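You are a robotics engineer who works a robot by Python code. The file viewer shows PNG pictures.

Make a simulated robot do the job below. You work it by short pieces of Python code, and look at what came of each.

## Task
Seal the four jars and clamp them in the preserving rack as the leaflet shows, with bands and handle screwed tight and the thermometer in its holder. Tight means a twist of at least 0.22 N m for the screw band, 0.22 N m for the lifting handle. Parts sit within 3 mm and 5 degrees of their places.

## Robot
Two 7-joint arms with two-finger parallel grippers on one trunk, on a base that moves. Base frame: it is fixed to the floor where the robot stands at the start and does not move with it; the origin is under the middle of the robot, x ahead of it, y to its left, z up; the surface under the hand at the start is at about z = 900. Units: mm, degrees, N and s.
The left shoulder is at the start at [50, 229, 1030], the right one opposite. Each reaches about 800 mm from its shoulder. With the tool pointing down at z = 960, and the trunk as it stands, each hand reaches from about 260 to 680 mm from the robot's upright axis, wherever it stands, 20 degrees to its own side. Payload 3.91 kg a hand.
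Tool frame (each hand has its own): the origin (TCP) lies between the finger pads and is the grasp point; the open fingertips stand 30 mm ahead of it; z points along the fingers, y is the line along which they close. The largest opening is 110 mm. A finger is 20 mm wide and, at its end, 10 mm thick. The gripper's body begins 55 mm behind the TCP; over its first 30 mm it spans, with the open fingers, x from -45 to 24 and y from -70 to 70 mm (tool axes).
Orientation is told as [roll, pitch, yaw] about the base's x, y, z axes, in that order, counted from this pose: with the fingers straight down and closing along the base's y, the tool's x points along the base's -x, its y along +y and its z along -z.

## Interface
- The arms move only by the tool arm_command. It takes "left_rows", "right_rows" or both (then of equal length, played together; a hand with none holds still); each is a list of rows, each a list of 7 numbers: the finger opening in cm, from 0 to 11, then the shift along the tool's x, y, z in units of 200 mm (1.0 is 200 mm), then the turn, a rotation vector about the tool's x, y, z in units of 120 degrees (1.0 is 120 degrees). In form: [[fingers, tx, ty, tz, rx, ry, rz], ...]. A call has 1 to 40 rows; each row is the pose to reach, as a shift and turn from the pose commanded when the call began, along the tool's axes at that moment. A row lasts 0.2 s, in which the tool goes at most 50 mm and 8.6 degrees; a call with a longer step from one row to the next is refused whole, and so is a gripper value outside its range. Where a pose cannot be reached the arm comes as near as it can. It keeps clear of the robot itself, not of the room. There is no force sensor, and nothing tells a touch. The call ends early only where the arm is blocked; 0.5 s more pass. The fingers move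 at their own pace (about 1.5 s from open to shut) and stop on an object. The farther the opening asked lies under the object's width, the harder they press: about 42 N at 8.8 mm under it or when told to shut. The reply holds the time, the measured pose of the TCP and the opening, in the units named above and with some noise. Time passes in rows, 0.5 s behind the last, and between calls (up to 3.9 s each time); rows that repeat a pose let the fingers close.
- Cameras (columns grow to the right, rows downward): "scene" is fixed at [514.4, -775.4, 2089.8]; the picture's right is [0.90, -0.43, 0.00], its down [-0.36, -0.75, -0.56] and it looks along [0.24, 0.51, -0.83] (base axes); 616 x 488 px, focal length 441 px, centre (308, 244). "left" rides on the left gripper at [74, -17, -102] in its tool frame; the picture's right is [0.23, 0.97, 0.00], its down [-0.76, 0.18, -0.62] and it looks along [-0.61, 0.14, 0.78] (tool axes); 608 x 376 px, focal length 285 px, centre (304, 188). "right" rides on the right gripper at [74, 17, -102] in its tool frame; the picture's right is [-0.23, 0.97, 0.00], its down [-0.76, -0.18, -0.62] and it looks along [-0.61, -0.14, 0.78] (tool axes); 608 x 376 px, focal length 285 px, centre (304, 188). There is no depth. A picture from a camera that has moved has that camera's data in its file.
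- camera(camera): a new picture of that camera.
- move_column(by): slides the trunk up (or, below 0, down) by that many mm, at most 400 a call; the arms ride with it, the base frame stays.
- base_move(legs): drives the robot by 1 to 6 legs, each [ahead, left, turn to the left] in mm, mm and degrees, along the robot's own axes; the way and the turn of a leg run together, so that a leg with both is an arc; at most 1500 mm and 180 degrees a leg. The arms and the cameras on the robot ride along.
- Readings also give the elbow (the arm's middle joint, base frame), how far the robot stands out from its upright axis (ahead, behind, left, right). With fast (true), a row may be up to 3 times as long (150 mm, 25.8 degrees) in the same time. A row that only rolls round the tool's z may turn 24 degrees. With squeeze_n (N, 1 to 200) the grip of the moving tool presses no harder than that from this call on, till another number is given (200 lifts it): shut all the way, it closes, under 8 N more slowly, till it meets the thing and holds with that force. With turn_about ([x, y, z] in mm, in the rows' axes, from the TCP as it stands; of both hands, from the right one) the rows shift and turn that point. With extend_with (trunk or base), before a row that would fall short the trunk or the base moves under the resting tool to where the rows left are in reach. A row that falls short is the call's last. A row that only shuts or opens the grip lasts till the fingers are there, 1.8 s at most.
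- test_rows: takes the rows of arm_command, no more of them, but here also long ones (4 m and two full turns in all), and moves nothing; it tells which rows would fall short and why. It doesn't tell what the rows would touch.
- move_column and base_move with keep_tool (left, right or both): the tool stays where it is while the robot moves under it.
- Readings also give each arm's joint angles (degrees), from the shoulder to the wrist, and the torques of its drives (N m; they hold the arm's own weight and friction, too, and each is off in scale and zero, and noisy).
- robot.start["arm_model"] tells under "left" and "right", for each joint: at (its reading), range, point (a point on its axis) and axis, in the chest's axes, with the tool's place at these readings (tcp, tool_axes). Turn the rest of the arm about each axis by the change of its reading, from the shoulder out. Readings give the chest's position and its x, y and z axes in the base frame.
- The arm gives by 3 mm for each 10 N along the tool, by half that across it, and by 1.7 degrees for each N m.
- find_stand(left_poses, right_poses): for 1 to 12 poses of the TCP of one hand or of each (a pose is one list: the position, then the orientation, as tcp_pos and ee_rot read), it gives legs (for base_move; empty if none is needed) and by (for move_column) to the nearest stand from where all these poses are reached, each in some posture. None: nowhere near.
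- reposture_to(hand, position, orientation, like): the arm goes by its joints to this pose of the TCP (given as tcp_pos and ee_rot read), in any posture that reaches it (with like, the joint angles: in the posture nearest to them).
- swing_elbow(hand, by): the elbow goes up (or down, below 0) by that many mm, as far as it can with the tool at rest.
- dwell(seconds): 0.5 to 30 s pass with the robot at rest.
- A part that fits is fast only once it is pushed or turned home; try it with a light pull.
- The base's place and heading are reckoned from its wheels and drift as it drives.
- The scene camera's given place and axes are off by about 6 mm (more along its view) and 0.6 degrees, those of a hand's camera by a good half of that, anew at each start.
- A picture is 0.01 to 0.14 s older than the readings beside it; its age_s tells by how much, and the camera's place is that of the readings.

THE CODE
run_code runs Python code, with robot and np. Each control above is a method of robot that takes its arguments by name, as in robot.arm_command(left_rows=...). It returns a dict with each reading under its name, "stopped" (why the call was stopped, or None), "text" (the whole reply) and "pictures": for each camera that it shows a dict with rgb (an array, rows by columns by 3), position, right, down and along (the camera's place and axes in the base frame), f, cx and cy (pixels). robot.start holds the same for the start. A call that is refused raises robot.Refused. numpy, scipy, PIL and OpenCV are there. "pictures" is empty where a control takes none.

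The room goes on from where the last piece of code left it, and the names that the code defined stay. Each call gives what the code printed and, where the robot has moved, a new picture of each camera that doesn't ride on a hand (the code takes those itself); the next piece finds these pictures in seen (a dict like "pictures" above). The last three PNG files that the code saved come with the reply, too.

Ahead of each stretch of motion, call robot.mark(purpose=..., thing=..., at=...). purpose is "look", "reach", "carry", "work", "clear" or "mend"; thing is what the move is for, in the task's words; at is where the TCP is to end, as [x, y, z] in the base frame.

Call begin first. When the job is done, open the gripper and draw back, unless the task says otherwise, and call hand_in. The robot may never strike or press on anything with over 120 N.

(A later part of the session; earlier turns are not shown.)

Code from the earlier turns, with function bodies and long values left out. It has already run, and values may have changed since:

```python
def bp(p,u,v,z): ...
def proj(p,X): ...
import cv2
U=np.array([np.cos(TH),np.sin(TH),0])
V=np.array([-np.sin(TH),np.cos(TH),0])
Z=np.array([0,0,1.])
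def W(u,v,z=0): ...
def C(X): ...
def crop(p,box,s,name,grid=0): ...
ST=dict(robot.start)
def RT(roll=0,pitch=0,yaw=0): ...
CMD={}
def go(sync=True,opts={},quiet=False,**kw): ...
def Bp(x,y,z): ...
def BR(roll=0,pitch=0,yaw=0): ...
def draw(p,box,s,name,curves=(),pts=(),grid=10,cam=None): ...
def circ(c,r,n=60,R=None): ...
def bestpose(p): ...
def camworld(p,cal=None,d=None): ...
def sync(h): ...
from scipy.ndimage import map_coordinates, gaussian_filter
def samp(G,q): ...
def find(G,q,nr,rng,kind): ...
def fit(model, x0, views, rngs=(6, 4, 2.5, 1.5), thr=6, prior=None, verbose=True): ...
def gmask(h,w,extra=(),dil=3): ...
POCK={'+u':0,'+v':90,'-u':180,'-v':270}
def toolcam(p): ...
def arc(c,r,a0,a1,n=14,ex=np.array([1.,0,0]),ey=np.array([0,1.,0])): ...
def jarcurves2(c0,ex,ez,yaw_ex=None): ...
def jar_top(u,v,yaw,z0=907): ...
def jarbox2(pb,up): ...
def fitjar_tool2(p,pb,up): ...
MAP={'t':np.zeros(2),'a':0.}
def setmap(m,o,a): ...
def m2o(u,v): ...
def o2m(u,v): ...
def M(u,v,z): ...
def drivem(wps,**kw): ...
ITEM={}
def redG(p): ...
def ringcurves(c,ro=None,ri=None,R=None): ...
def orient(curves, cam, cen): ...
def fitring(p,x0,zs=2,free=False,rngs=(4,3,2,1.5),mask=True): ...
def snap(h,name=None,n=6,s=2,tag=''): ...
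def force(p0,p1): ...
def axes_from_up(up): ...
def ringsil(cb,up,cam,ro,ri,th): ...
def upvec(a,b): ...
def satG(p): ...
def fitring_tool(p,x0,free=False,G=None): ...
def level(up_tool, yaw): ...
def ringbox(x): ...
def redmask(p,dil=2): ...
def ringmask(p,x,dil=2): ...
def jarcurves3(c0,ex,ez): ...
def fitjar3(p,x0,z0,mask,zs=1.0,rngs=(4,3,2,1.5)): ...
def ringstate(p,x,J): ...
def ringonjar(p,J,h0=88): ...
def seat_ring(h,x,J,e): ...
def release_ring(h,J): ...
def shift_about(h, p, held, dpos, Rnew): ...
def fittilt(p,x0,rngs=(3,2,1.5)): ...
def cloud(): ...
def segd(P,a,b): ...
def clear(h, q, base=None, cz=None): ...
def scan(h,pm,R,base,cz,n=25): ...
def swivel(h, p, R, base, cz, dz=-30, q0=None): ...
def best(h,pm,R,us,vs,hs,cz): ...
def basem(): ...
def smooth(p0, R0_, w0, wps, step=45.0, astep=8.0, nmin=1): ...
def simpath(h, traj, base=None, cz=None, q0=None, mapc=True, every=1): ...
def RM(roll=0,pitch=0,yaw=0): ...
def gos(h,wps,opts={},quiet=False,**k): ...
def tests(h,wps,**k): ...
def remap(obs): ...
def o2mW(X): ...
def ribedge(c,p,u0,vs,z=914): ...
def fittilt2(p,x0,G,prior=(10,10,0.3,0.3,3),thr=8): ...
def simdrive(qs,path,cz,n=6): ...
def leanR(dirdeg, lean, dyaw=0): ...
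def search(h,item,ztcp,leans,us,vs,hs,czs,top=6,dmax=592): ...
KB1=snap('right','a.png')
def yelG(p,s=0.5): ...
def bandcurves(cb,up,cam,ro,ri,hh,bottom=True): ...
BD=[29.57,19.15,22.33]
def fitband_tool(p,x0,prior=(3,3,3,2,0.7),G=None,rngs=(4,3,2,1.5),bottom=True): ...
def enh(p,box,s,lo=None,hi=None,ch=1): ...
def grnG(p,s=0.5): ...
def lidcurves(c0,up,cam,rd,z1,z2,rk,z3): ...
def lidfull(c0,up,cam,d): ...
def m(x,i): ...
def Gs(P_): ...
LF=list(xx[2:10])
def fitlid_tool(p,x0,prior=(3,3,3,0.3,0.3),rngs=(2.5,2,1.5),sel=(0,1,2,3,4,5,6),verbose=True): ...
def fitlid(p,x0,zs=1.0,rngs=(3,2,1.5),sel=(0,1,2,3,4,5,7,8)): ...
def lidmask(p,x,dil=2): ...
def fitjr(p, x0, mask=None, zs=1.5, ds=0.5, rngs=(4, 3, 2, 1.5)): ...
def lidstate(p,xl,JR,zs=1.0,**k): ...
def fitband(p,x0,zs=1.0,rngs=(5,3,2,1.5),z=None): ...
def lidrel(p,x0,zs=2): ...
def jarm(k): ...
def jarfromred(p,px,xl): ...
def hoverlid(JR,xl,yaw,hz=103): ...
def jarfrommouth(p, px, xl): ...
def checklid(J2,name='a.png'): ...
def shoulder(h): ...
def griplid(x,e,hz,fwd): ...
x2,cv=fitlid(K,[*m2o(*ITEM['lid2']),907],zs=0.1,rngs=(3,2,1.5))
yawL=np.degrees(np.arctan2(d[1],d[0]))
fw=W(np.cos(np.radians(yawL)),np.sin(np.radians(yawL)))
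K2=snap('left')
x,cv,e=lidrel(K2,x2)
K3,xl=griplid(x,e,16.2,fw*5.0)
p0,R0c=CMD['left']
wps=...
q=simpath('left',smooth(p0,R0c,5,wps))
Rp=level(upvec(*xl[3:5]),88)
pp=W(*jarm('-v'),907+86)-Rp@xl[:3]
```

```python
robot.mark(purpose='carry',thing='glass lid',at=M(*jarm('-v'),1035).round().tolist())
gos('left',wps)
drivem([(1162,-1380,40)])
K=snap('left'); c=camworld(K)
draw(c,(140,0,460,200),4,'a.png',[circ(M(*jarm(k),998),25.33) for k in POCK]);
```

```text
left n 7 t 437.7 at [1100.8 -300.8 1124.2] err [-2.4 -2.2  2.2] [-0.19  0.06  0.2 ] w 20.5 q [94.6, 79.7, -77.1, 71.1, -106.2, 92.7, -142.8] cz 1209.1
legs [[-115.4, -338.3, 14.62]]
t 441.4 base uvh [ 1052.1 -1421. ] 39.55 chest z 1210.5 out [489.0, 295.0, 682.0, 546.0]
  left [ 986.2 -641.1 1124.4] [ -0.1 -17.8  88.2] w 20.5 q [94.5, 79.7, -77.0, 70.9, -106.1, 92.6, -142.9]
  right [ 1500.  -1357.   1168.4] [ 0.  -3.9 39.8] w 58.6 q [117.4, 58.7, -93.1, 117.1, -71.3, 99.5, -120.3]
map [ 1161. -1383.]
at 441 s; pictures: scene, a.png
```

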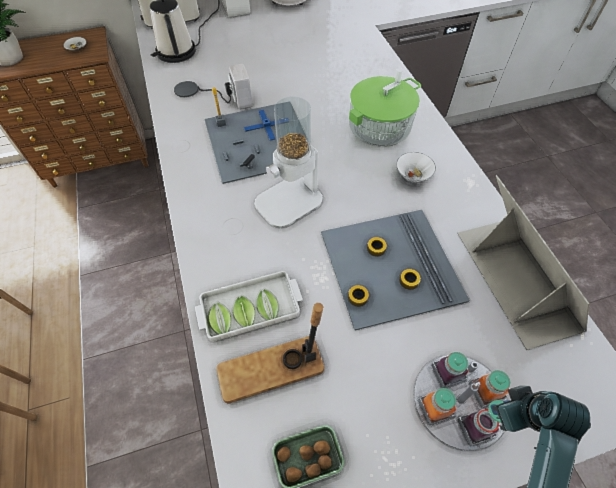

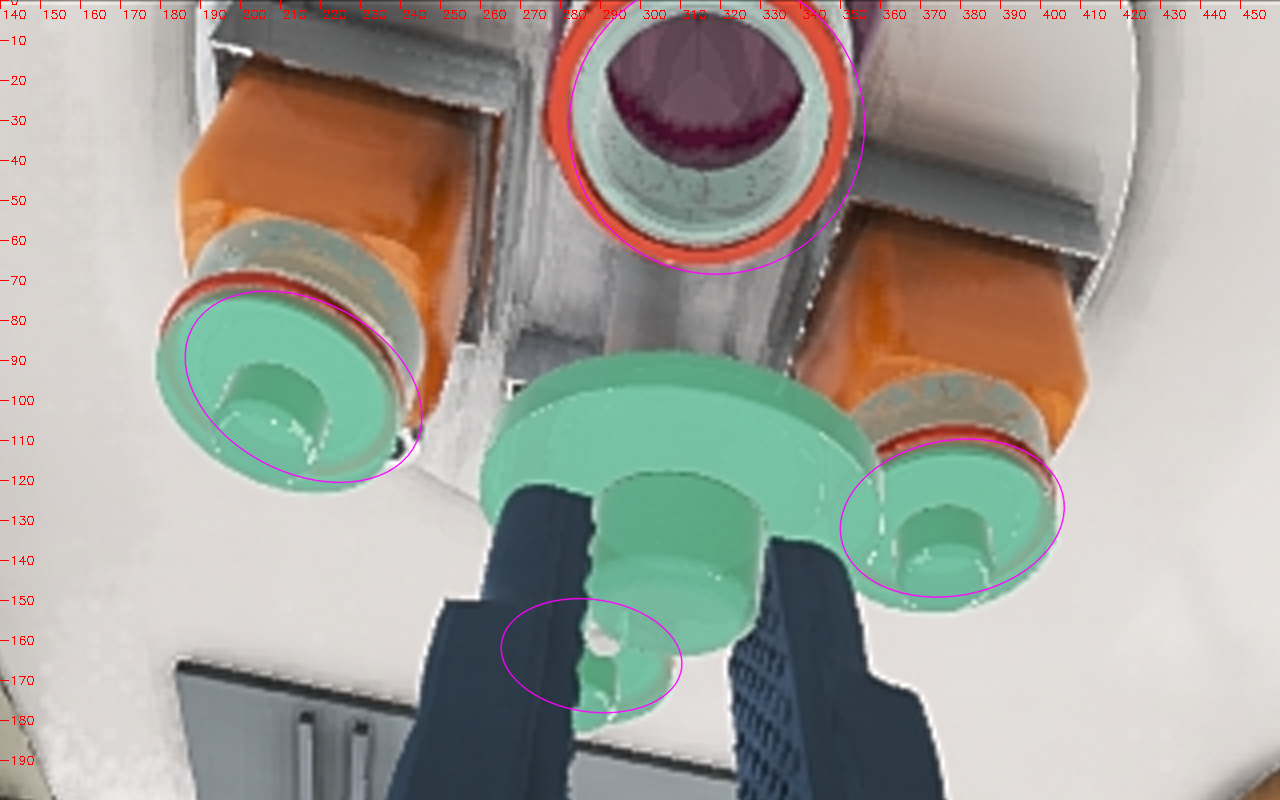

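```python
JR,cv=jarfrommouth(K,(315,3.0),xl)
draw(c,(260,0,380,110),5,'b.png',cv)
sync('left')
wps=hoverlid(JR,xl,88.2,104)
if abs(JR[2]-907)<2.5:
    gos('left',wps)
    K2=snap('left'); J2,cv,e=lidstate(K2,xl,JR,rngs=(3,2,1.5))
    draw(camworld(K2),(235,30,385,170),5,'a.png',cv);
```

```text
fit [ 988.51 -637.41  907.6     0.     -0.53] n 81 of 132 med 0.2 inl 0.98
fit [ 988.26 -637.53  907.84    0.4    -0.58] n 78 of 132 med 0.14 inl 0.99
0 [ 987. -643. 1101.] [  91.   83.  -79.   78. -107.   86. -139.] 0.0 [392. 219. 142. 128. 211.]
1 [ 987. -646. 1078.] [  88.   86.  -81.   83. -109.   79. -134.] 0.0 [403. 205. 129. 115. 200.]
2 [ 988. -648. 1054.] [  85.   89.  -83.   88. -113.   72. -129.] 0.0 [413. 194. 120. 106. 192.]
left n 3 t 442.4 at [ 987.5 -647.5 1055.1] err [-0.6  0.6  1. ] [ 0.01 -0.18  0.02] w 20.5 q [84.1, 88.6, -82.3, 87.8, -112.9, 71.8, -128.9] cz 1210.5
fit [ 988.7  -636.06  907.35    0.4    -0.58] n 102 of 132 med 0.31 inl 1.0
plug bottom rel jar [ -0.25  -1.33 105.21] by readings [  0.2    0.15 104.73] tilt 0.2
at 442 s; pictures: scene, b.png, a.png
```

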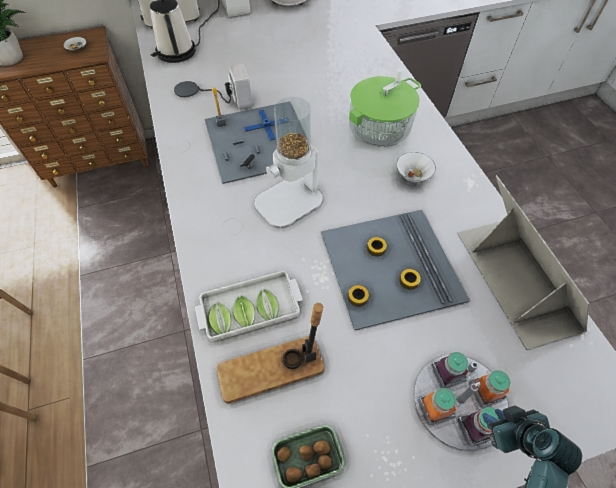

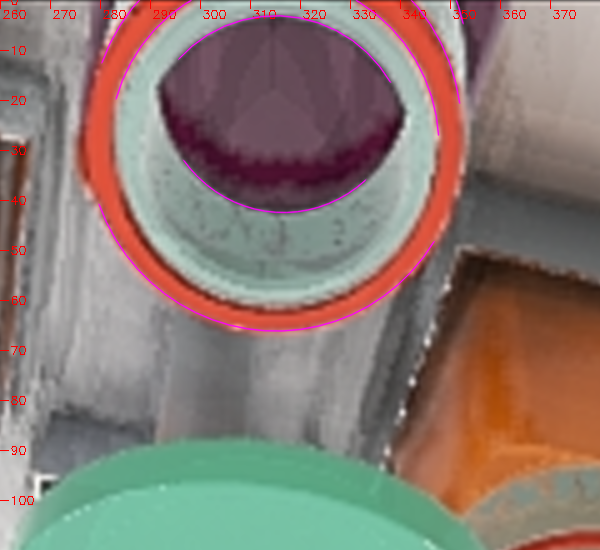

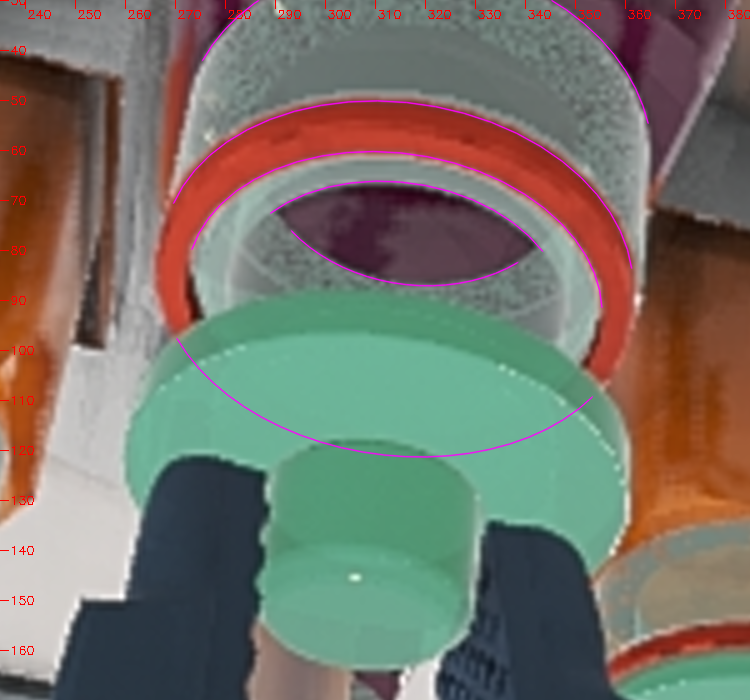

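```python
p0,R0c=CMD['left']; tgt=p0+W(0.1,0.7,-19.9)
go(sync=False,left=[dict(p=tgt+Z*7,n=1),dict(p=tgt,n=2)])
K3=snap('left'); J3,cv,e=lidstate(K3,xl,J2,zs=0.3,rngs=(2,1.5)); print(force(K2,K3))
fitlid_tool(K3,xl,prior=(3,3,3,3,1))
crop(K3,(235,40,385,170),5,'a.png');
```

```text
left n 3 t 443.2 at [ 988.8 -646.4 1036.6] err [0.5 1.1 2.4] [-0.09 -0.09  0.07] w 20.5 q [82.0, 88.5, -83.5, 87.6, -113.3, 68.9, -127.7] cz 1210.5
fit [ 988.1  -634.87  905.69    0.4    -0.59] n 47 of 132 med 0.2 inl 0.98
plug bottom rel jar [ 0.26 -1.71 88.53] by readings [-0.34 -0.52 86.87] tilt 0.1
[1.4 2.2 2.3]
fit [11.57  0.32 42.04 29.07 -0.12] n 103 of 134 med 0.2 inl 0.97
at 443 s; pictures: scene, a.png
```

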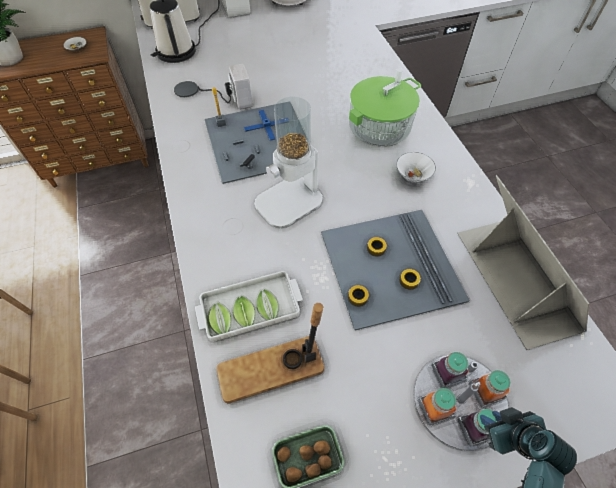

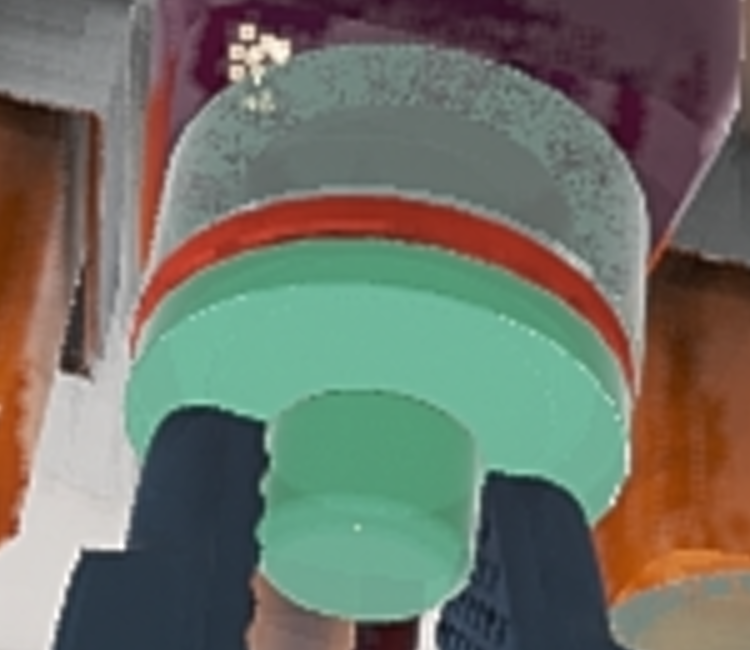

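```python
p0,R0c=CMD['left']; p1=p0+W(-0.1,0.2,-1.5)
go(sync=False,left=[dict(p=p1,n=2)])
robot.mark(purpose='clear',thing='glass lid',at=(p1+Z*70).round().tolist())
go(sync=False,left=[dict(p=p1,w=38,n=3),dict(p=p1+Z*22-V*8,n=1),dict(p=p1+Z*68-V*16,R=RT(0,-17,88.2),w=80,n=2)])
K5,J5=checklid(J2)
setmap(jarm('-v'),J5[:2],MAP['a']); print(basem())
crop(K5,(140,0,460,220),4,'b.png');
```

```text
left n 2 t 443.8 at [ 989.  -646.4 1036.5] err [0.8 0.8 3.8] [ 0.11 -0.01  0.02] w 20.5 q [81.9, 88.4, -83.5, 87.5, -113.5, 68.8, -127.6] cz 1209.8
left n 6 t 445.7 at [ 987.1 -662.8 1101.1] err [-1.1  0.4  0.4] [-0.2   0.01  0.05] w 79.8 q [89.1, 83.4, -75.2, 78.4, -104.3, 91.1, -138.4] cz 1209.3
fit [ 985.98 -636.22  992.42] n 121 of 132 med 0.21 inl 0.92
fit [ 985.92 -636.01  907.09    0.4    -0.58] n 28 of 132 med 0.22 inl 1.0
lid rel jar [ 0.06 -0.21 85.34]
(np.float64(1160.1760568383395), np.float64(-1383.585987395899), np.float64(39.780891955011825))
at 446 s; pictures: scene, a.png, b.png
```

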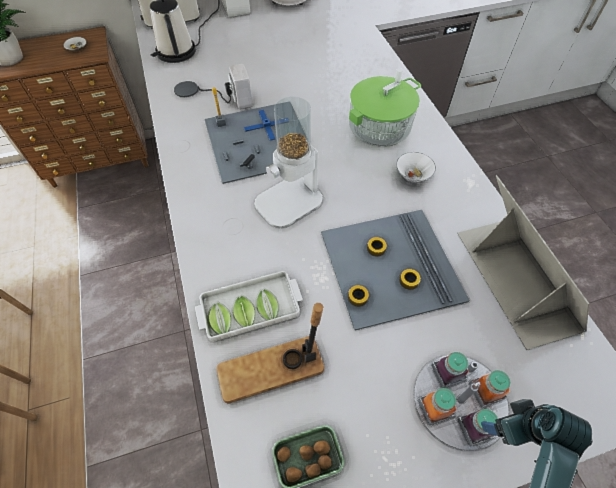

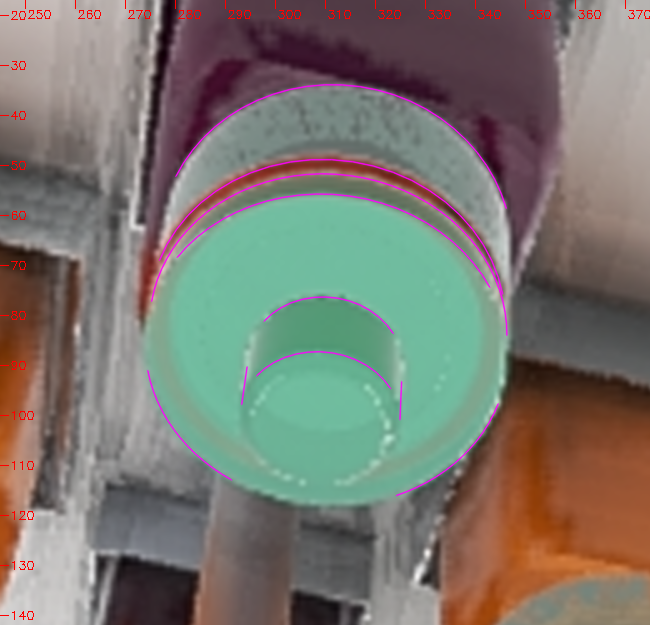

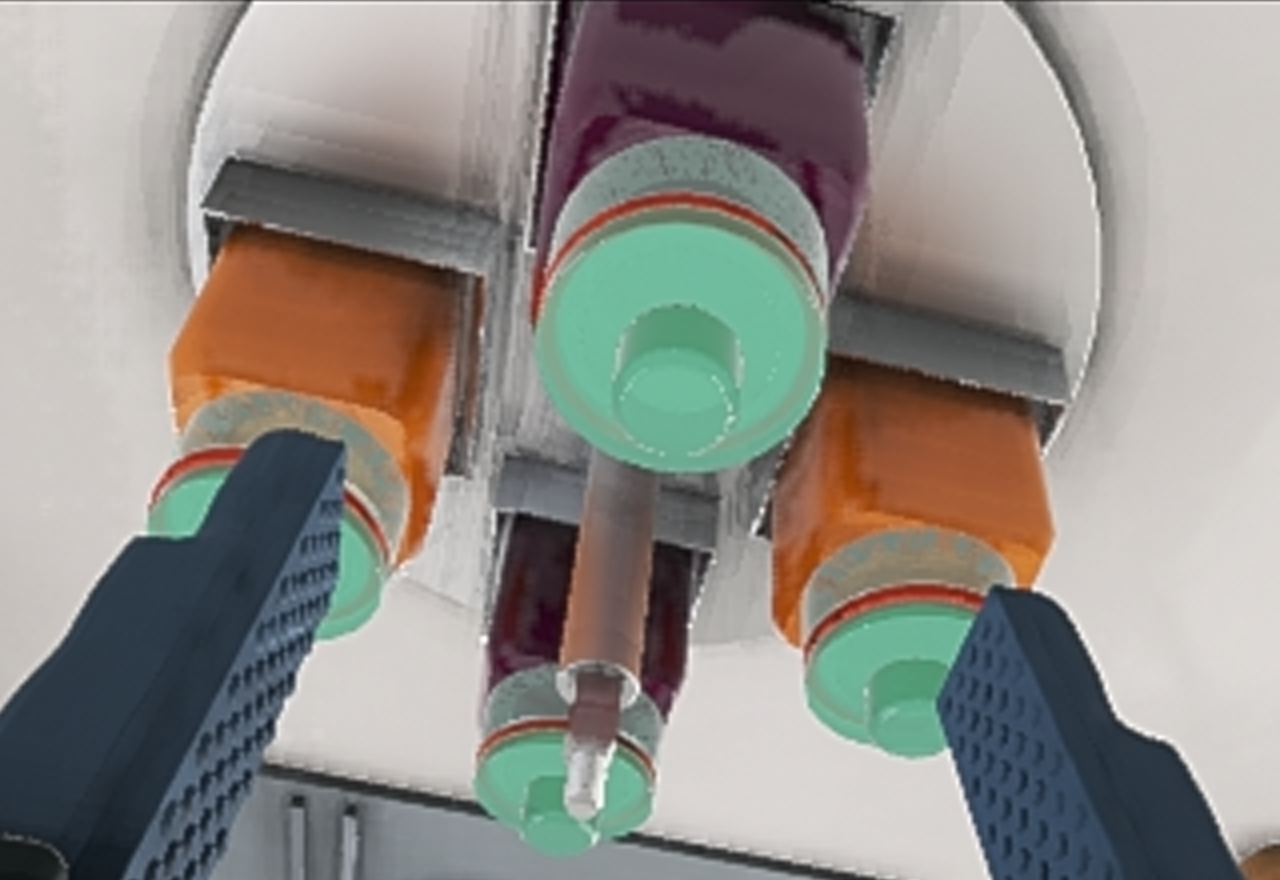

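```python
KP3=K5
robot.mark(purpose='reach',thing='screw band',at=M(*ITEM['band3'],943).round().tolist())
simdrive({'left':ST['left_joint angles']},[basem(),(1160,-1036,31)],1209,6)
drivem([(1160,-1036,31)])
K=snap('left'); c=camworld(K)
draw(c,(0,0,608,376),2,'a.png',pts=[M(*ITEM[k],z) for k,z in [('band3',929.3),('band2',929.3),('band4',929.3),('mA',907),('mB',907),('mC',907),('mD',907)]],grid=50);
```

```text
[ 1160. -1326.    38.] [('left', [1111.0, -570.0, 1101.0], [334.0, 197.0, 119.0, 104.0, 184.0])]
[ 1160. -1268.    37.] [('left', [1131.0, -511.0, 1101.0], [279.0, 177.0, 105.0, 91.0, 149.0])]
[ 1160. -1210.    35.] [('left', [1150.0, -453.0, 1101.0], [228.0, 160.0, 114.0, 105.0, 130.0])]
[ 1160. -1152.    34.] [('left', [1169.0, -395.0, 1101.0], [184.0, 146.0, 142.0, 126.0, 134.0])]
[ 1160. -1094.    32.] [('left', [1189.0, -337.0, 1101.0], [151.0, 138.0, 144.0, 107.0, 158.0])]
[ 1160. -1036.    31.] [('left', [1208.0, -281.0, 1101.0], [129.0, 138.0, 126.0, 89.0, 150.0])]
legs [[201.4, 283.7, -8.78]]
t 449.1 base uvh [ 1050.  -1066.3] 30.65 chest z 1209.8 out [480.0, 295.0, 669.0, 545.0]
  left [1105.3 -311.8 1100.9] [  0.  -16.9  79.2] w 79.8 q [89.0, 83.4, -75.3, 78.5, -104.4, 90.9, -138.2]
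  right [ 1502.9 -1077.6  1168.4] [ 0.  -4.  30.6] w 58.6 q [117.4, 58.7, -93.1, 117.1, -71.3, 99.5, -120.3]
map [ 1156. -1029.]
at 449 s; pictures: scene, a.png
```

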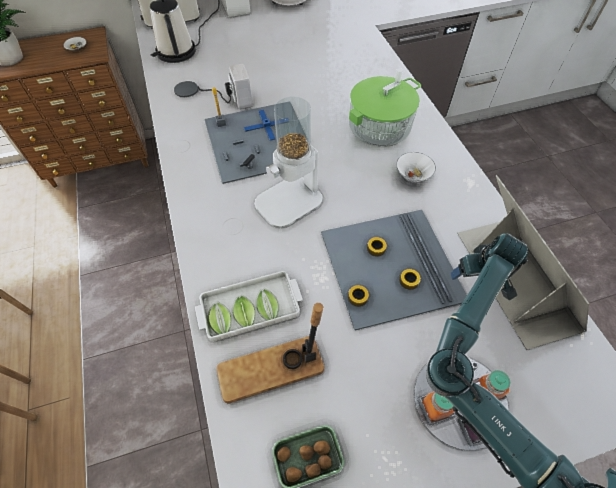

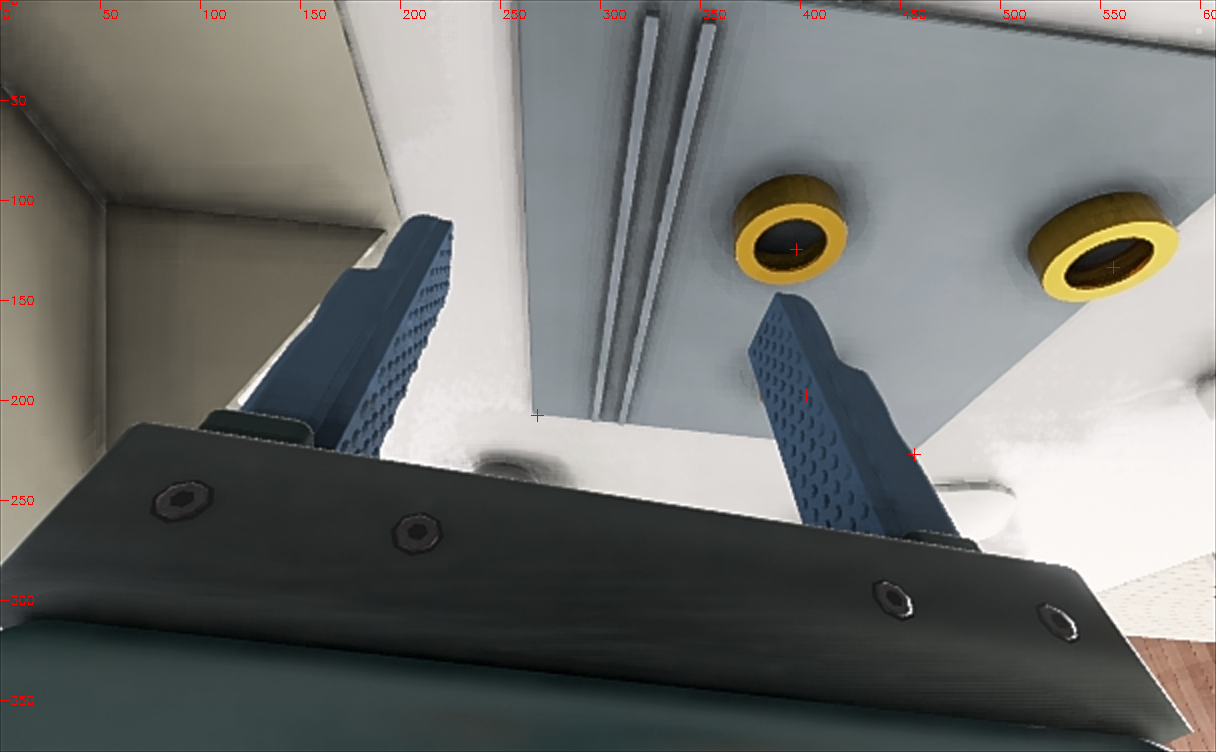

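```python
def cgrad(p,s=0.6):
    return gaussian_filter(p['rgb'].astype(float),(s,s,0))
obs=[]
for k,px in [('band3',(395.5,121.5)),('band4',(555.5,131))]:
    X=C(bp(c,*px,929.3)); b,_=fitband(K,[X[0],X[1],907],0.2); obs.append((ITEM[k],b))
remap(obs); print(basem())
b3=obs[0][1].copy(); 
def along_ray(c,b,z): X=W(*b)+Z*22.3; d=X-c['position']; return C(X+d*(z-b[2])/d[2]-Z*22.3)
b3=along_ray(c,b3,906.5); print(b3)
sync('left'); sh=shoulder('left'); d=C(W(*b3)-sh); yawL=np.degrees(np.arctan2(d[1],d[0])); print(C(sh),d,yawL)
fw=W(np.cos(np.radians(yawL)),np.sin(np.radians(yawL)))
ln=15; Rg=RT(0,-ln,yawL); hz=3.5+10*np.sin(np.radians(ln)); pg=W(b3[0],b3[1],907+hz)+fw*2-Rg@[0,0,30]
print('wrist dist',np.linalg.norm(pg-Rg@[0,0,190]-sh))
wps=[dict(p=pg+Z*62-fw*22+U*10,R=RT(0,-ln,yawL-1),w=78),dict(p=pg+Z*10,R=Rg,step=24)]
simpath('left',smooth(*CMD['left'],78,wps+[dict(p=pg)])); tests('left',wps+[dict(p=pg)])
```

```text
fit [1012.93 -194.6   905.19] n 110 of 110 med 0.12 inl 1.0
fit [ 840.5  -197.87  904.73] n 110 of 110 med 0.18 inl 1.0
MAP {'t': array([-99.51113382, -33.99365826]), 'a': np.float64(-0.17587816028375994)} res [[-0.7, -0.0], [0.7, 0.0]]
(np.float64(1152.6634314734256), np.float64(-1028.821091898753), np.float64(30.825878160283757))
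[1013.41746785 -195.74679455  906.5       ]
[ 976.74929027 -843.68188247 1209.7512114 ] [  36.66817758  647.93508792 -303.2512114 ] 86.7609514046229
wrist dist 599.9636499700895
0 [1078. -286. 1077.] [  87.   84.  -77.   73. -103.   86. -142.] 0.0 [131. 141. 151. 117. 173.]
1 [1055. -263. 1055.] [  85.   84.  -78.   66. -102.   82. -147.] 0.0 [128. 138. 173. 142. 192.]
2 [1037. -244. 1033.] [  83.   82.  -79.   59. -100.   79. -150.] 0.0 [123. 132. 191. 163. 201.]
3 [1025. -229. 1013.] [  81.   80.  -80.   52.  -98.   76. -153.] 0.0 [114. 124. 203. 180. 208.]
4 [1020. -218.  995.] [  79.   77.  -81.   45.  -96.   73. -156.] 0.0 [103. 114. 208. 191. 215.]
5 [1016. -209.  980.] [  77.   75.  -81.   39.  -94.   71. -159.] 0.0 [ 92. 104. 212. 201. 223.]
6 [1014. -203.  964.] [  75.   72.  -81.   33.  -92.   69. -162.] 0.0 [ 81.  92. 215. 198. 228.]
7 [1013. -202.  942.] [  72.   70.  -81.   30.  -90.   66. -164.] 0.0 [ 69.  80. 217. 191. 229.]
8 rows: every row is in reach
at 449 s; pictures: scene
```

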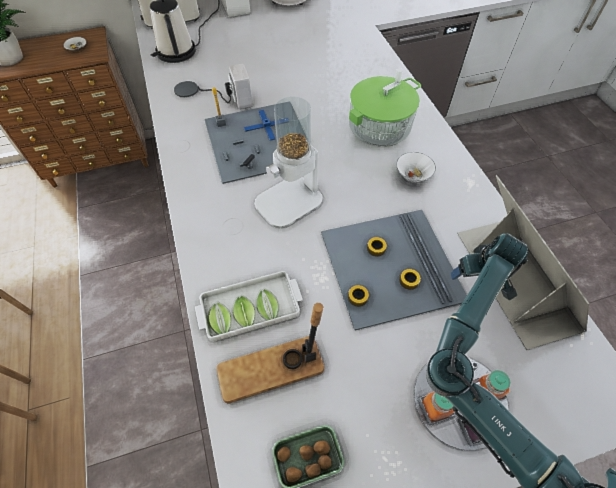

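```python
_find0=globals().get('_find0',find)
def find(G,q,nr,rng,kind):
    if G.ndim==2: return _find0(G,q,nr,rng,kind)
    s=np.arange(-rng-1.5,rng+1.51,0.25); X=q[:,None,:]+nr[:,None,:]*s[None,:,None]
    P=np.stack([samp(G[...,k],X) for k in range(3)],-1); Rr=np.linalg.norm(P[:,9:-3]-P[:,3:-9],axis=-1)
    ss=s[6:-6]; i=Rr.argmax(1); ok=(i>0)&(i<len(ss)-1); j=np.clip(i,1,len(ss)-2); k=np.arange(len(i))
    den=Rr[k,j-1]-2*Rr[k,j]+Rr[k,j+1]; d=np.where(den<-1e-9,0.5*(Rr[k,j-1]-Rr[k,j+1])/np.where(den<-1e-9,den,-1),0)
    return ss[j]+0.25*d,Rr[k,j]*ok
def fitband(p,x0,zs=1.0,rngs=(5,3,2,1.5),bottom=True):
    c=camworld(p); m=lambda x,i: bandcurves(W(*x[:3]),Z,c,*BD,bottom=bottom)
    x=fit(m,list(x0[:3]),[(c,cgrad(p),gmask(p['h'],p['w'],[],1))],rngs=rngs,thr=8,prior=[10,10,zs]); return x,[P for P,k in m(x,0)]
def bandrel(p,x0,zs=2,**k):
    x,cv=fitband(p,x0,zs=zs,**k); T,R=bestpose(p); e=T+R@[0,0,30]-W(*x)
    print('band in tool',(R.T@(W(*x)-T)).round(2),'tip rel band',C(e).round(1)); return x,cv,e
gos('left',wps)
K2=snap('left'); x,cv,e=bandrel(K2,b3)
draw(camworld(K2),(210,50,410,230),4,'a.png',cv);
```

```text
left n 7 t 450.9 at [1010.7 -201.   951.4] err [-2.3  0.5 -0.7] [-0.22 -0.28 -0.09] w 78.7 q [72.2, 70.4, -78.6, 30.0, -92.2, 67.8, -164.0] cz 1209.8
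fit [1012.87 -198.42  907.18] n 91 of 110 med 0.31 inl 0.91
band in tool [ 8.49 -1.3  43.92] tip rel band [-1.1  4.7 15.6]
at 451 s; pictures: scene, a.png
```

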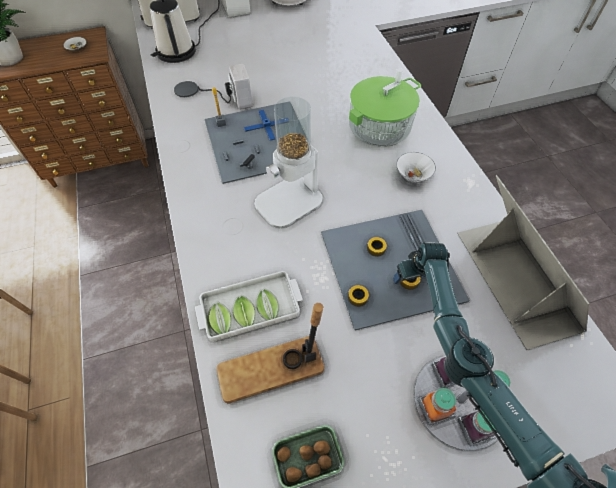

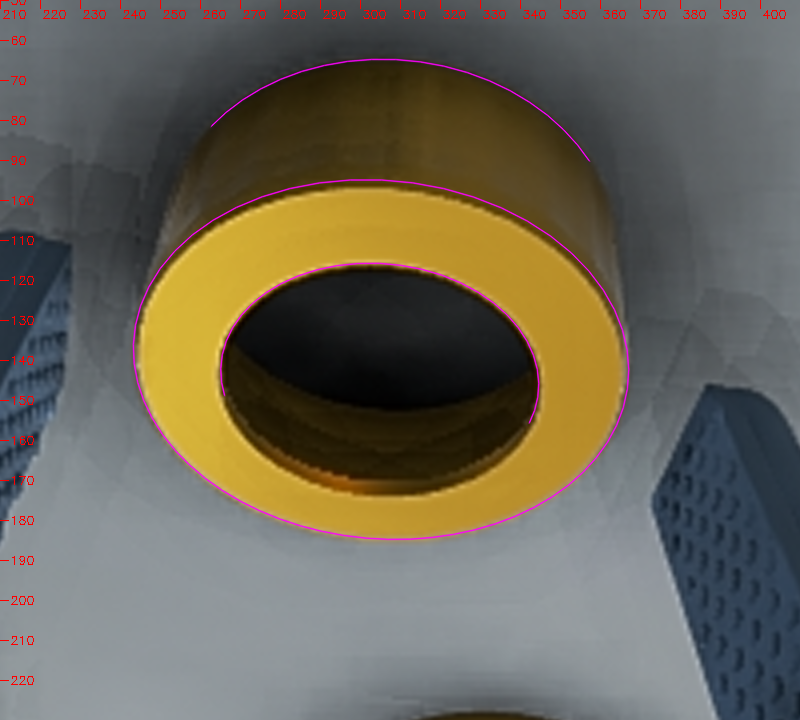

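```python
def bandfull(cb,up,cam,d,bottom=True):
    ro,ri,hh,rt,rb=d
    ex=cam['position']-cb; ex=ex-up*(ex@up); ex/=np.linalg.norm(ex); ey=np.cross(up,ex)
    A=lambda r,h,a0,a1,n=24:(arc(cb+up*h,r,a0,a1,n,ex,ey),'edge')
    L=[A(rt,hh,-75,75,26),A(ro,hh,95,265,34),A(ri,hh,-100,100,30),A(ri,hh,120,240,16),A(rb,0,150,210,12)]
    if bottom: L.append(A(ro,0,-55,55,20))
    return L
vw=[K2,KB1]; cs=[camworld(P_) for P_ in vw]
def m(x,i): return bandfull(W(*x[3*i:3*i+3]),Z,cs[i],x[6:11])
xx=fit(m,[1012.9,-198.2,907,1049.9,-51.4,907,29.57,19.15,22.33,29.2,27.2],[(cs[i],cgrad(P_),gmask(P_['h'],P_['w'],[],1)) for i,P_ in enumerate(vw)],rngs=(2.5,2,1.5,1.5),thr=8,prior=[3,3,1]*2+[0.5,1,1,1,2])
draw(cs[0],(230,55,380,195),7,'a.png',[P for P,k in m(xx,0)]);draw(cs[1],(230,55,380,195),5,'b.png',[P for P,k in m(xx,1)]);
```

```text
fit [1012.83 -198.14  905.73 1050.89  -51.49  907.23   29.27   19.24   23.99   29.06   27.66] n 266 of 276 med 0.16 inl 0.98
at 451 s; pictures: a.png, b.png
```

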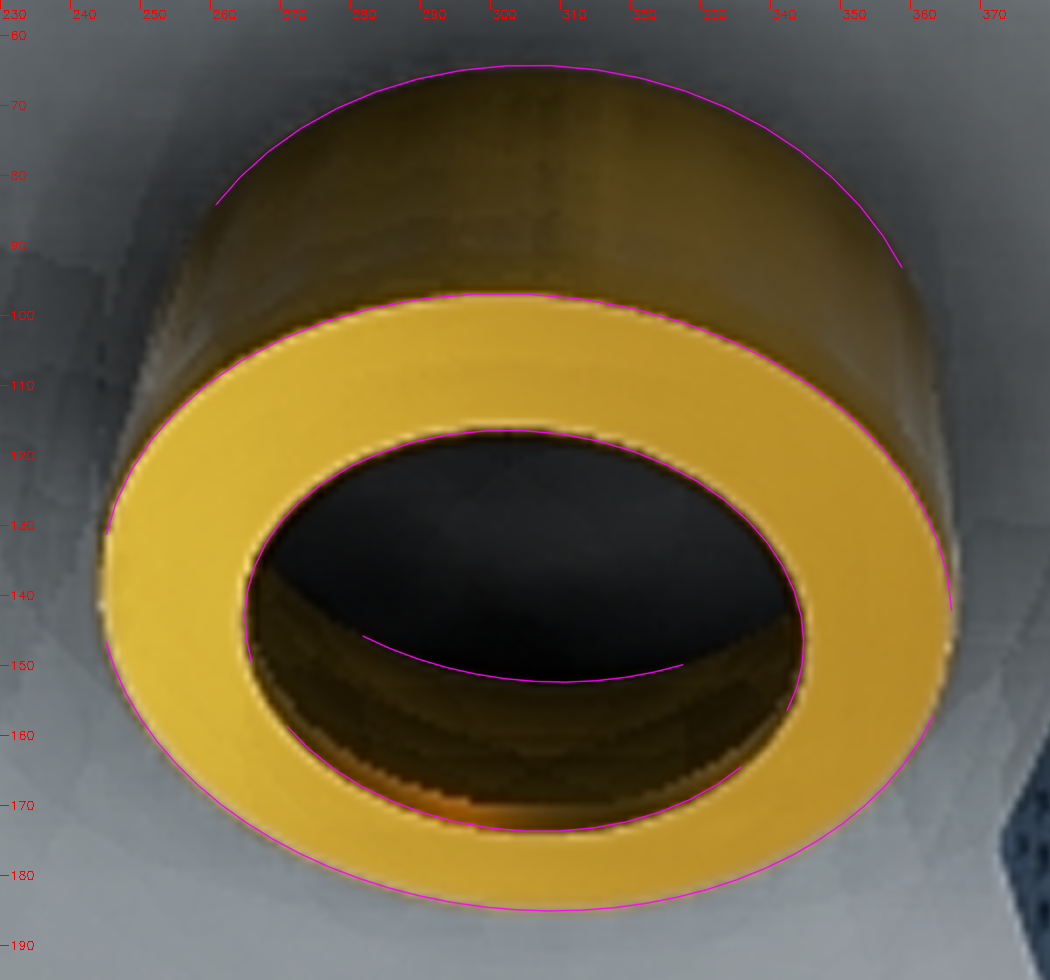

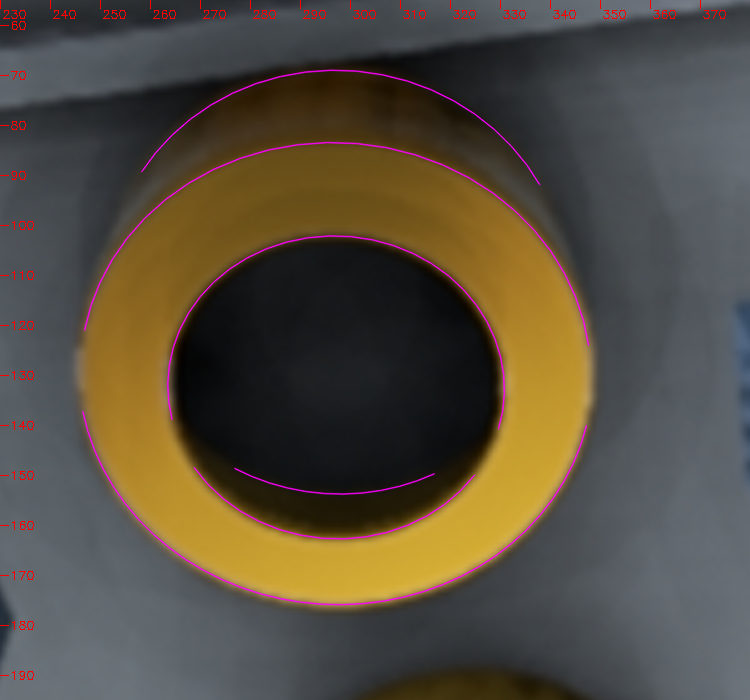

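```python
BF=[29.4,19.32,24.1,29.2,27.75]
def fitband(p,x0,zs=1.0,rngs=(4,3,2,1.5),bottom=True,sel=None):
    c=camworld(p)
    def m(x,i):
        L=bandfull(W(*x[:3]),Z,c,BF,bottom); return L if sel is None else [L[j] for j in sel]
    x=fit(m,list(x0[:3]),[(c,cgrad(p),gmask(p['h'],p['w'],[],1))],rngs=rngs,thr=8,prior=[10,10,zs]); return x,[P for P,k in m(x,0)]
def fitband_tool(p,x0,prior=(3,3,3,2,0.7),rngs=(2.5,2,1.5),sel=None,verbose=True):
    c=toolcam(p)
    def m(x,i):
        L=bandfull(np.array(x[:3]),upvec(x[3],x[4]),c,BF); return L if sel is None else [L[j] for j in sel]
    x=fit(m,list(x0[:5]),[(c,cgrad(p),gmask(p['h'],p['w'],[],0))],rngs=rngs,thr=8,prior=list(prior),verbose=verbose)
    return x,[P for P,k in m(x,0)]
x,cv,e=bandrel(K2,[1012.83,-198.1,905.7],rngs=(2,1.5))
def gripband(x,e,hz,fwd,h='left'):
    p0,R0c=CMD[h]
    go(sync=False,opts=dict(squeeze_n=25),**{h:[dict(p=p0-e+Z*hz+fwd,w=72,n=2),dict(w=40,n=5)]})
    K3=snap(h); x,cv,e=bandrel(K3,x,rngs=(3,2,1.5)); T,R=bestpose(K3); up=R.T@Z
    xl=np.r_[R.T@(W(*x)-T),np.degrees(np.arcsin(-up[0])),np.degrees(np.arcsin(up[1]))]; print(xl.round(2))
    draw(camworld(K3),(210,50,410,230),4,'a.png',cv); return K3,xl
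K3,xb3=gripband(x,e,7.3,fw*2)
```

```text
fit [1012.78 -197.68  905.17] n 138 of 138 med 0.18 inl 1.0
band in tool [ 8.3  -1.16 46.05] tip rel band [-1.   4.  17.6]
left n 7 t 453.3 at [1013.7 -203.8  942.5] err [-0.5 -0.3  0.8] [-0.11 -0.19 -0.06] w 57.6 q [70.3, 70.8, -78.6, 31.6, -91.5, 66.4, -162.7] cz 1209.8
fit [1013.39 -196.74  906.14] n 125 of 138 med 0.21 inl 0.99
band in tool [ 2.51  0.25 36.62] tip rel band [0.3 0.7 7. ]
[ 2.51  0.25 36.62 14.94 -0.13]
at 453 s; pictures: scene, a.png
```

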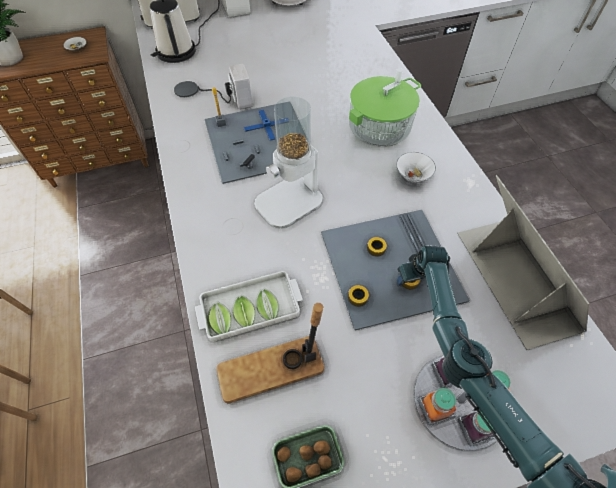

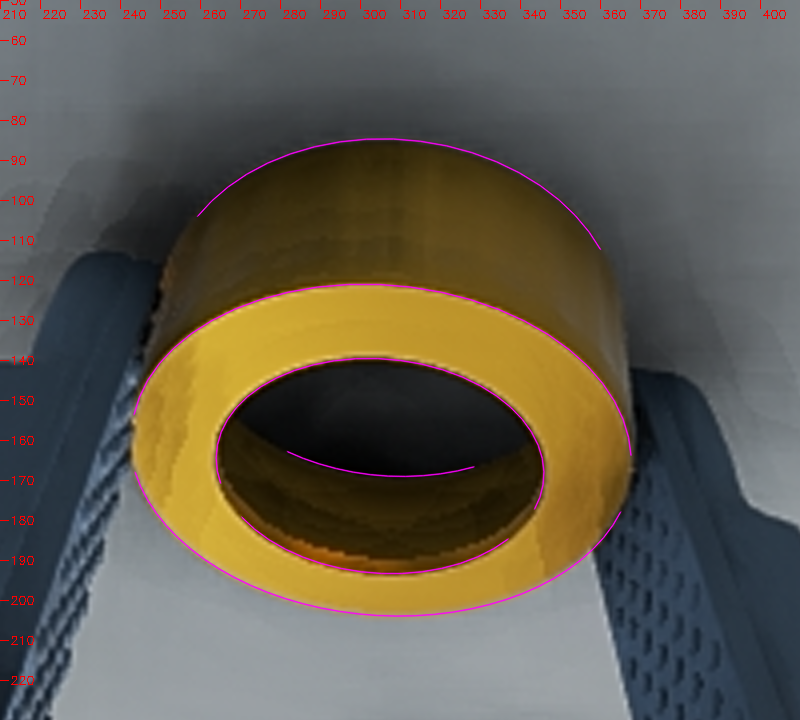

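```python
xb3=np.array([2.7,0.25,36.3,14.94,-0.13])
robot.mark(purpose='carry',thing='screw band',at=M(*jarm('+v'),1020).round().tolist())
p0,R0c=CMD['left']
wps=[dict(p=p0+Z*45-fw*4),dict(p=M(1112,-225,1095))]
simpath('left',smooth(p0,R0c,40,wps)); gos('left',wps)
bm=basem(); drivem([(bm[0]-21,bm[1]-222,bm[2])])
K=snap('left'); c=camworld(K)
draw(c,(170,0,470,220),4,'a.png',[circ(M(*jarm(k),1002.5),25.33) for k in POCK]);
```

```text
0 [1014. -207.  983.] [  76.   74.  -79.   38.  -96.   72. -160.] 0.0 [ 91. 102. 213. 201. 225.]
1 [1014. -217. 1022.] [  82.   78.  -78.   45. -100.   77. -156.] 0.0 [109. 122. 213. 188. 222.]
2 [1013. -236. 1060.] [  86.   82.  -77.   54. -103.   83. -152.] 0.0 [125. 140. 213. 182. 216.]
3 [1012. -262. 1095.] [  89.   87.  -75.   64. -104.   90. -148.] 0.0 [140. 156. 216. 182. 210.]
left n 4 t 454.7 at [1009.8 -261.8 1095.3] err [-2.   0.6  0.3] [-0.11 -0.19 -0.06] w 57.6 q [87.4, 87.0, -72.8, 64.3, -104.5, 90.3, -148.3] cz 1209.8
legs [[-131.8, -179.9, 0.0]]
t 457.2 base uvh [ 1033.4 -1290.1] 30.85 chest z 1209.8 out [425.0, 295.0, 751.0, 546.0]
  left [ 987.1 -487.  1096.2] [  0.  -14.9  87. ] w 57.6 q [87.4, 87.0, -72.8, 64.5, -104.5, 90.3, -148.2]
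  right [ 1483.5 -1298.9  1168.6] [-0.1 -3.9 31. ] w 58.6 q [117.4, 58.7, -93.1, 117.1, -71.3, 99.5, -120.3]
map [ 1137. -1253.]
at 457 s; pictures: scene, a.png
```

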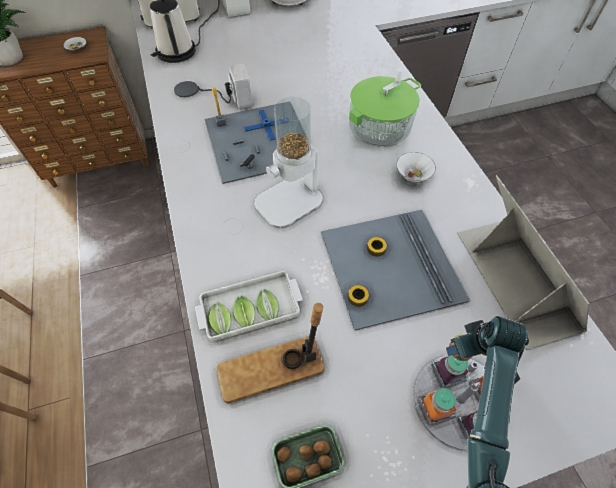

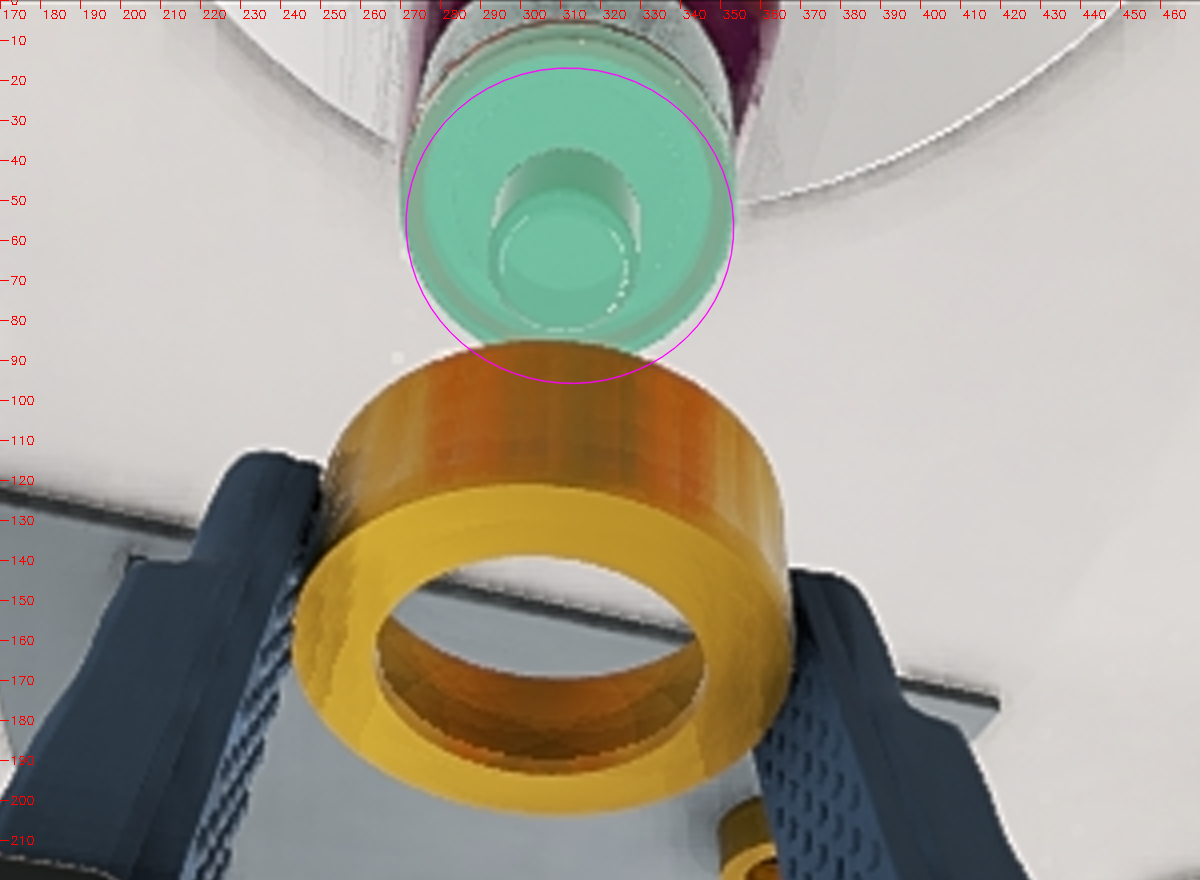

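```python
def bandmask(p,x,dil=2,hole=False):
    c=toolcam(p); m=np.zeros((376,608),np.uint8); up=upvec(x[3],x[4]); ex=np.cross([0,1.,0],up); ex/=np.linalg.norm(ex); ey=np.cross(up,ex)
    Q=lambda P: cv2.convexHull(np.round(proj(c,P)-0.5).astype(np.int32))
    cv2.fillConvexPoly(m,Q(np.vstack([arc(x[:3]+up*h,BF[0],0,360,40,ex,ey) for h in(0,BF[2])])),1)
    if hole: cv2.fillConvexPoly(m,Q(arc(x[:3]+up*BF[2],BF[1],0,360,40,ex,ey)),0)
    return cv2.dilate(m,np.ones((2*dil+1,2*dil+1),np.uint8))>0
def fitsealed(p,x0,mask,zs=1.0,rngs=(3,2,1.5),ds=0.3):
    # jar with ring and lid: x=[u,v,z(jar bottom),lid du,dv]
    c=camworld(p); G=cgrad(p)
    def m(x,i):
        c0=W(*x[:3]); ex=c['position']-c0; ex[2]=0; ex/=np.linalg.norm(ex)
        L=lidfull(c0+W(x[3],x[4],85.6),Z,c,LF)
        return jarcurves3(c0,ex,Z)[:1]+[L[j] for j in(1,2,3,4,5,7,8)]
    x=fit(m,list(x0[:5]),[(c,G,gmask(p['h'],p['w'],[],1)|mask)],rngs=rngs,thr=8,prior=[10,10,zs,ds,ds]); return x,[P for P,k in m(x,0)]
def sealedfromknob(p,px,mask):
    c=camworld(p); X=bp(c,*px,1002.6); d=X-c['position']; d[2]=0; X=C(X+d/np.linalg.norm(d)*LF[3])
    return fitsealed(p,[X[0],X[1],906.8,0,0],mask,rngs=(2,1.5,1.5))
xt,_=fitband_tool(K,xb3,prior=(2,2,2,0.3,0.3))
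JS,cv=sealedfromknob(K,(312,37),bandmask(K,xb3))
draw(c,(255,0,375,110),6,'b.png',cv)
sync('left')
def hoverband(h,JS,xb,yaw,hz=100):
    Rp=level(upvec(*xb[3:5]),yaw); P=W(*JS[:3])-Rp@xb[:3]
    wps=[dict(p=P+Z*(hz+22),R=Rp,step=30),dict(p=P+Z*hz,step=22)]
    simpath(h,smooth(*CMD[h],40,wps)); return wps
wps=hoverband('left',JS,xb3,87)
```

```text
fit [ 2.02  0.35 37.34 14.56 -0.17] n 123 of 138 med 0.26 inl 0.95
fit [ 990.74 -490.59  906.83    0.13   -0.47] n 94 of 118 med 0.18 inl 0.89
0 [ 990. -495. 1075.] [  85.   89.  -75.   69. -102.   87. -145.] 0.0 [262. 148.  80.  78.  97.]
1 [ 991. -497. 1058.] [  83.   90.  -77.   70. -101.   83. -144.] 0.0 [264. 132.  62.  62.  81.]
2 [ 991. -497. 1043.] [  81.   90.  -78.   70. -100.   81. -144.] 0.0 [265. 118.  48.  49.  68.]
at 457 s; pictures: b.png
```

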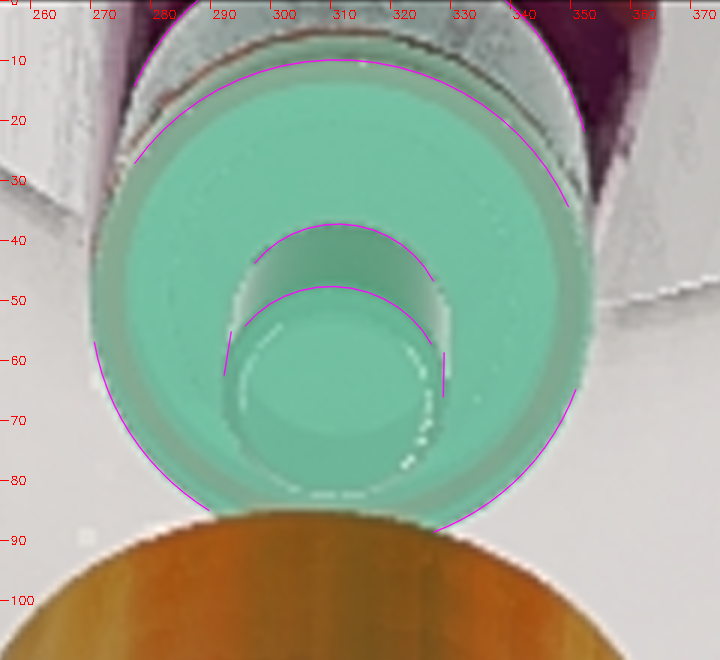

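```python
gos('left',wps)
def bandstate(p,xb,JS,zs=0.7,rngs=(3,2,1.5)):
    J2,cv=fitsealed(p,JS,bandmask(p,xb),zs=zs,rngs=rngs,ds=0.02); T,R=bestpose(p); e=T+R@xb[:3]-W(*J2[:3])
    print('band bottom rel jar',C(e).round(2),'by readings',C(T+R@xb[:3]-W(*JS[:3])).round(2),'tilt',np.degrees(np.arccos((R@upvec(xb[3],xb[4]))@Z)).round(1)); return J2,cv,e
K2=snap('left'); J2,cv,e=bandstate(K2,xb3,JS)
draw(camworld(K2),(225,40,390,210),5,'a.png',cv);
```

```text
left n 3 t 458.3 at [ 989.5 -498.4 1042.4] err [-1.1 -1.1 -0.2] [-0.03  0.13  0.07] w 57.6 q [80.4, 90.4, -77.3, 70.3, -99.7, 80.7, -143.4] cz 1209.8
fit [ 989.42 -489.75  906.67    0.13   -0.47] n 26 of 118 med 0.1 inl 1.0
band bottom rel jar [  0.41  -1.85 100.01] by readings [-0.91 -1.01 99.85] tilt 0.0
at 458 s; pictures: scene, a.png
```

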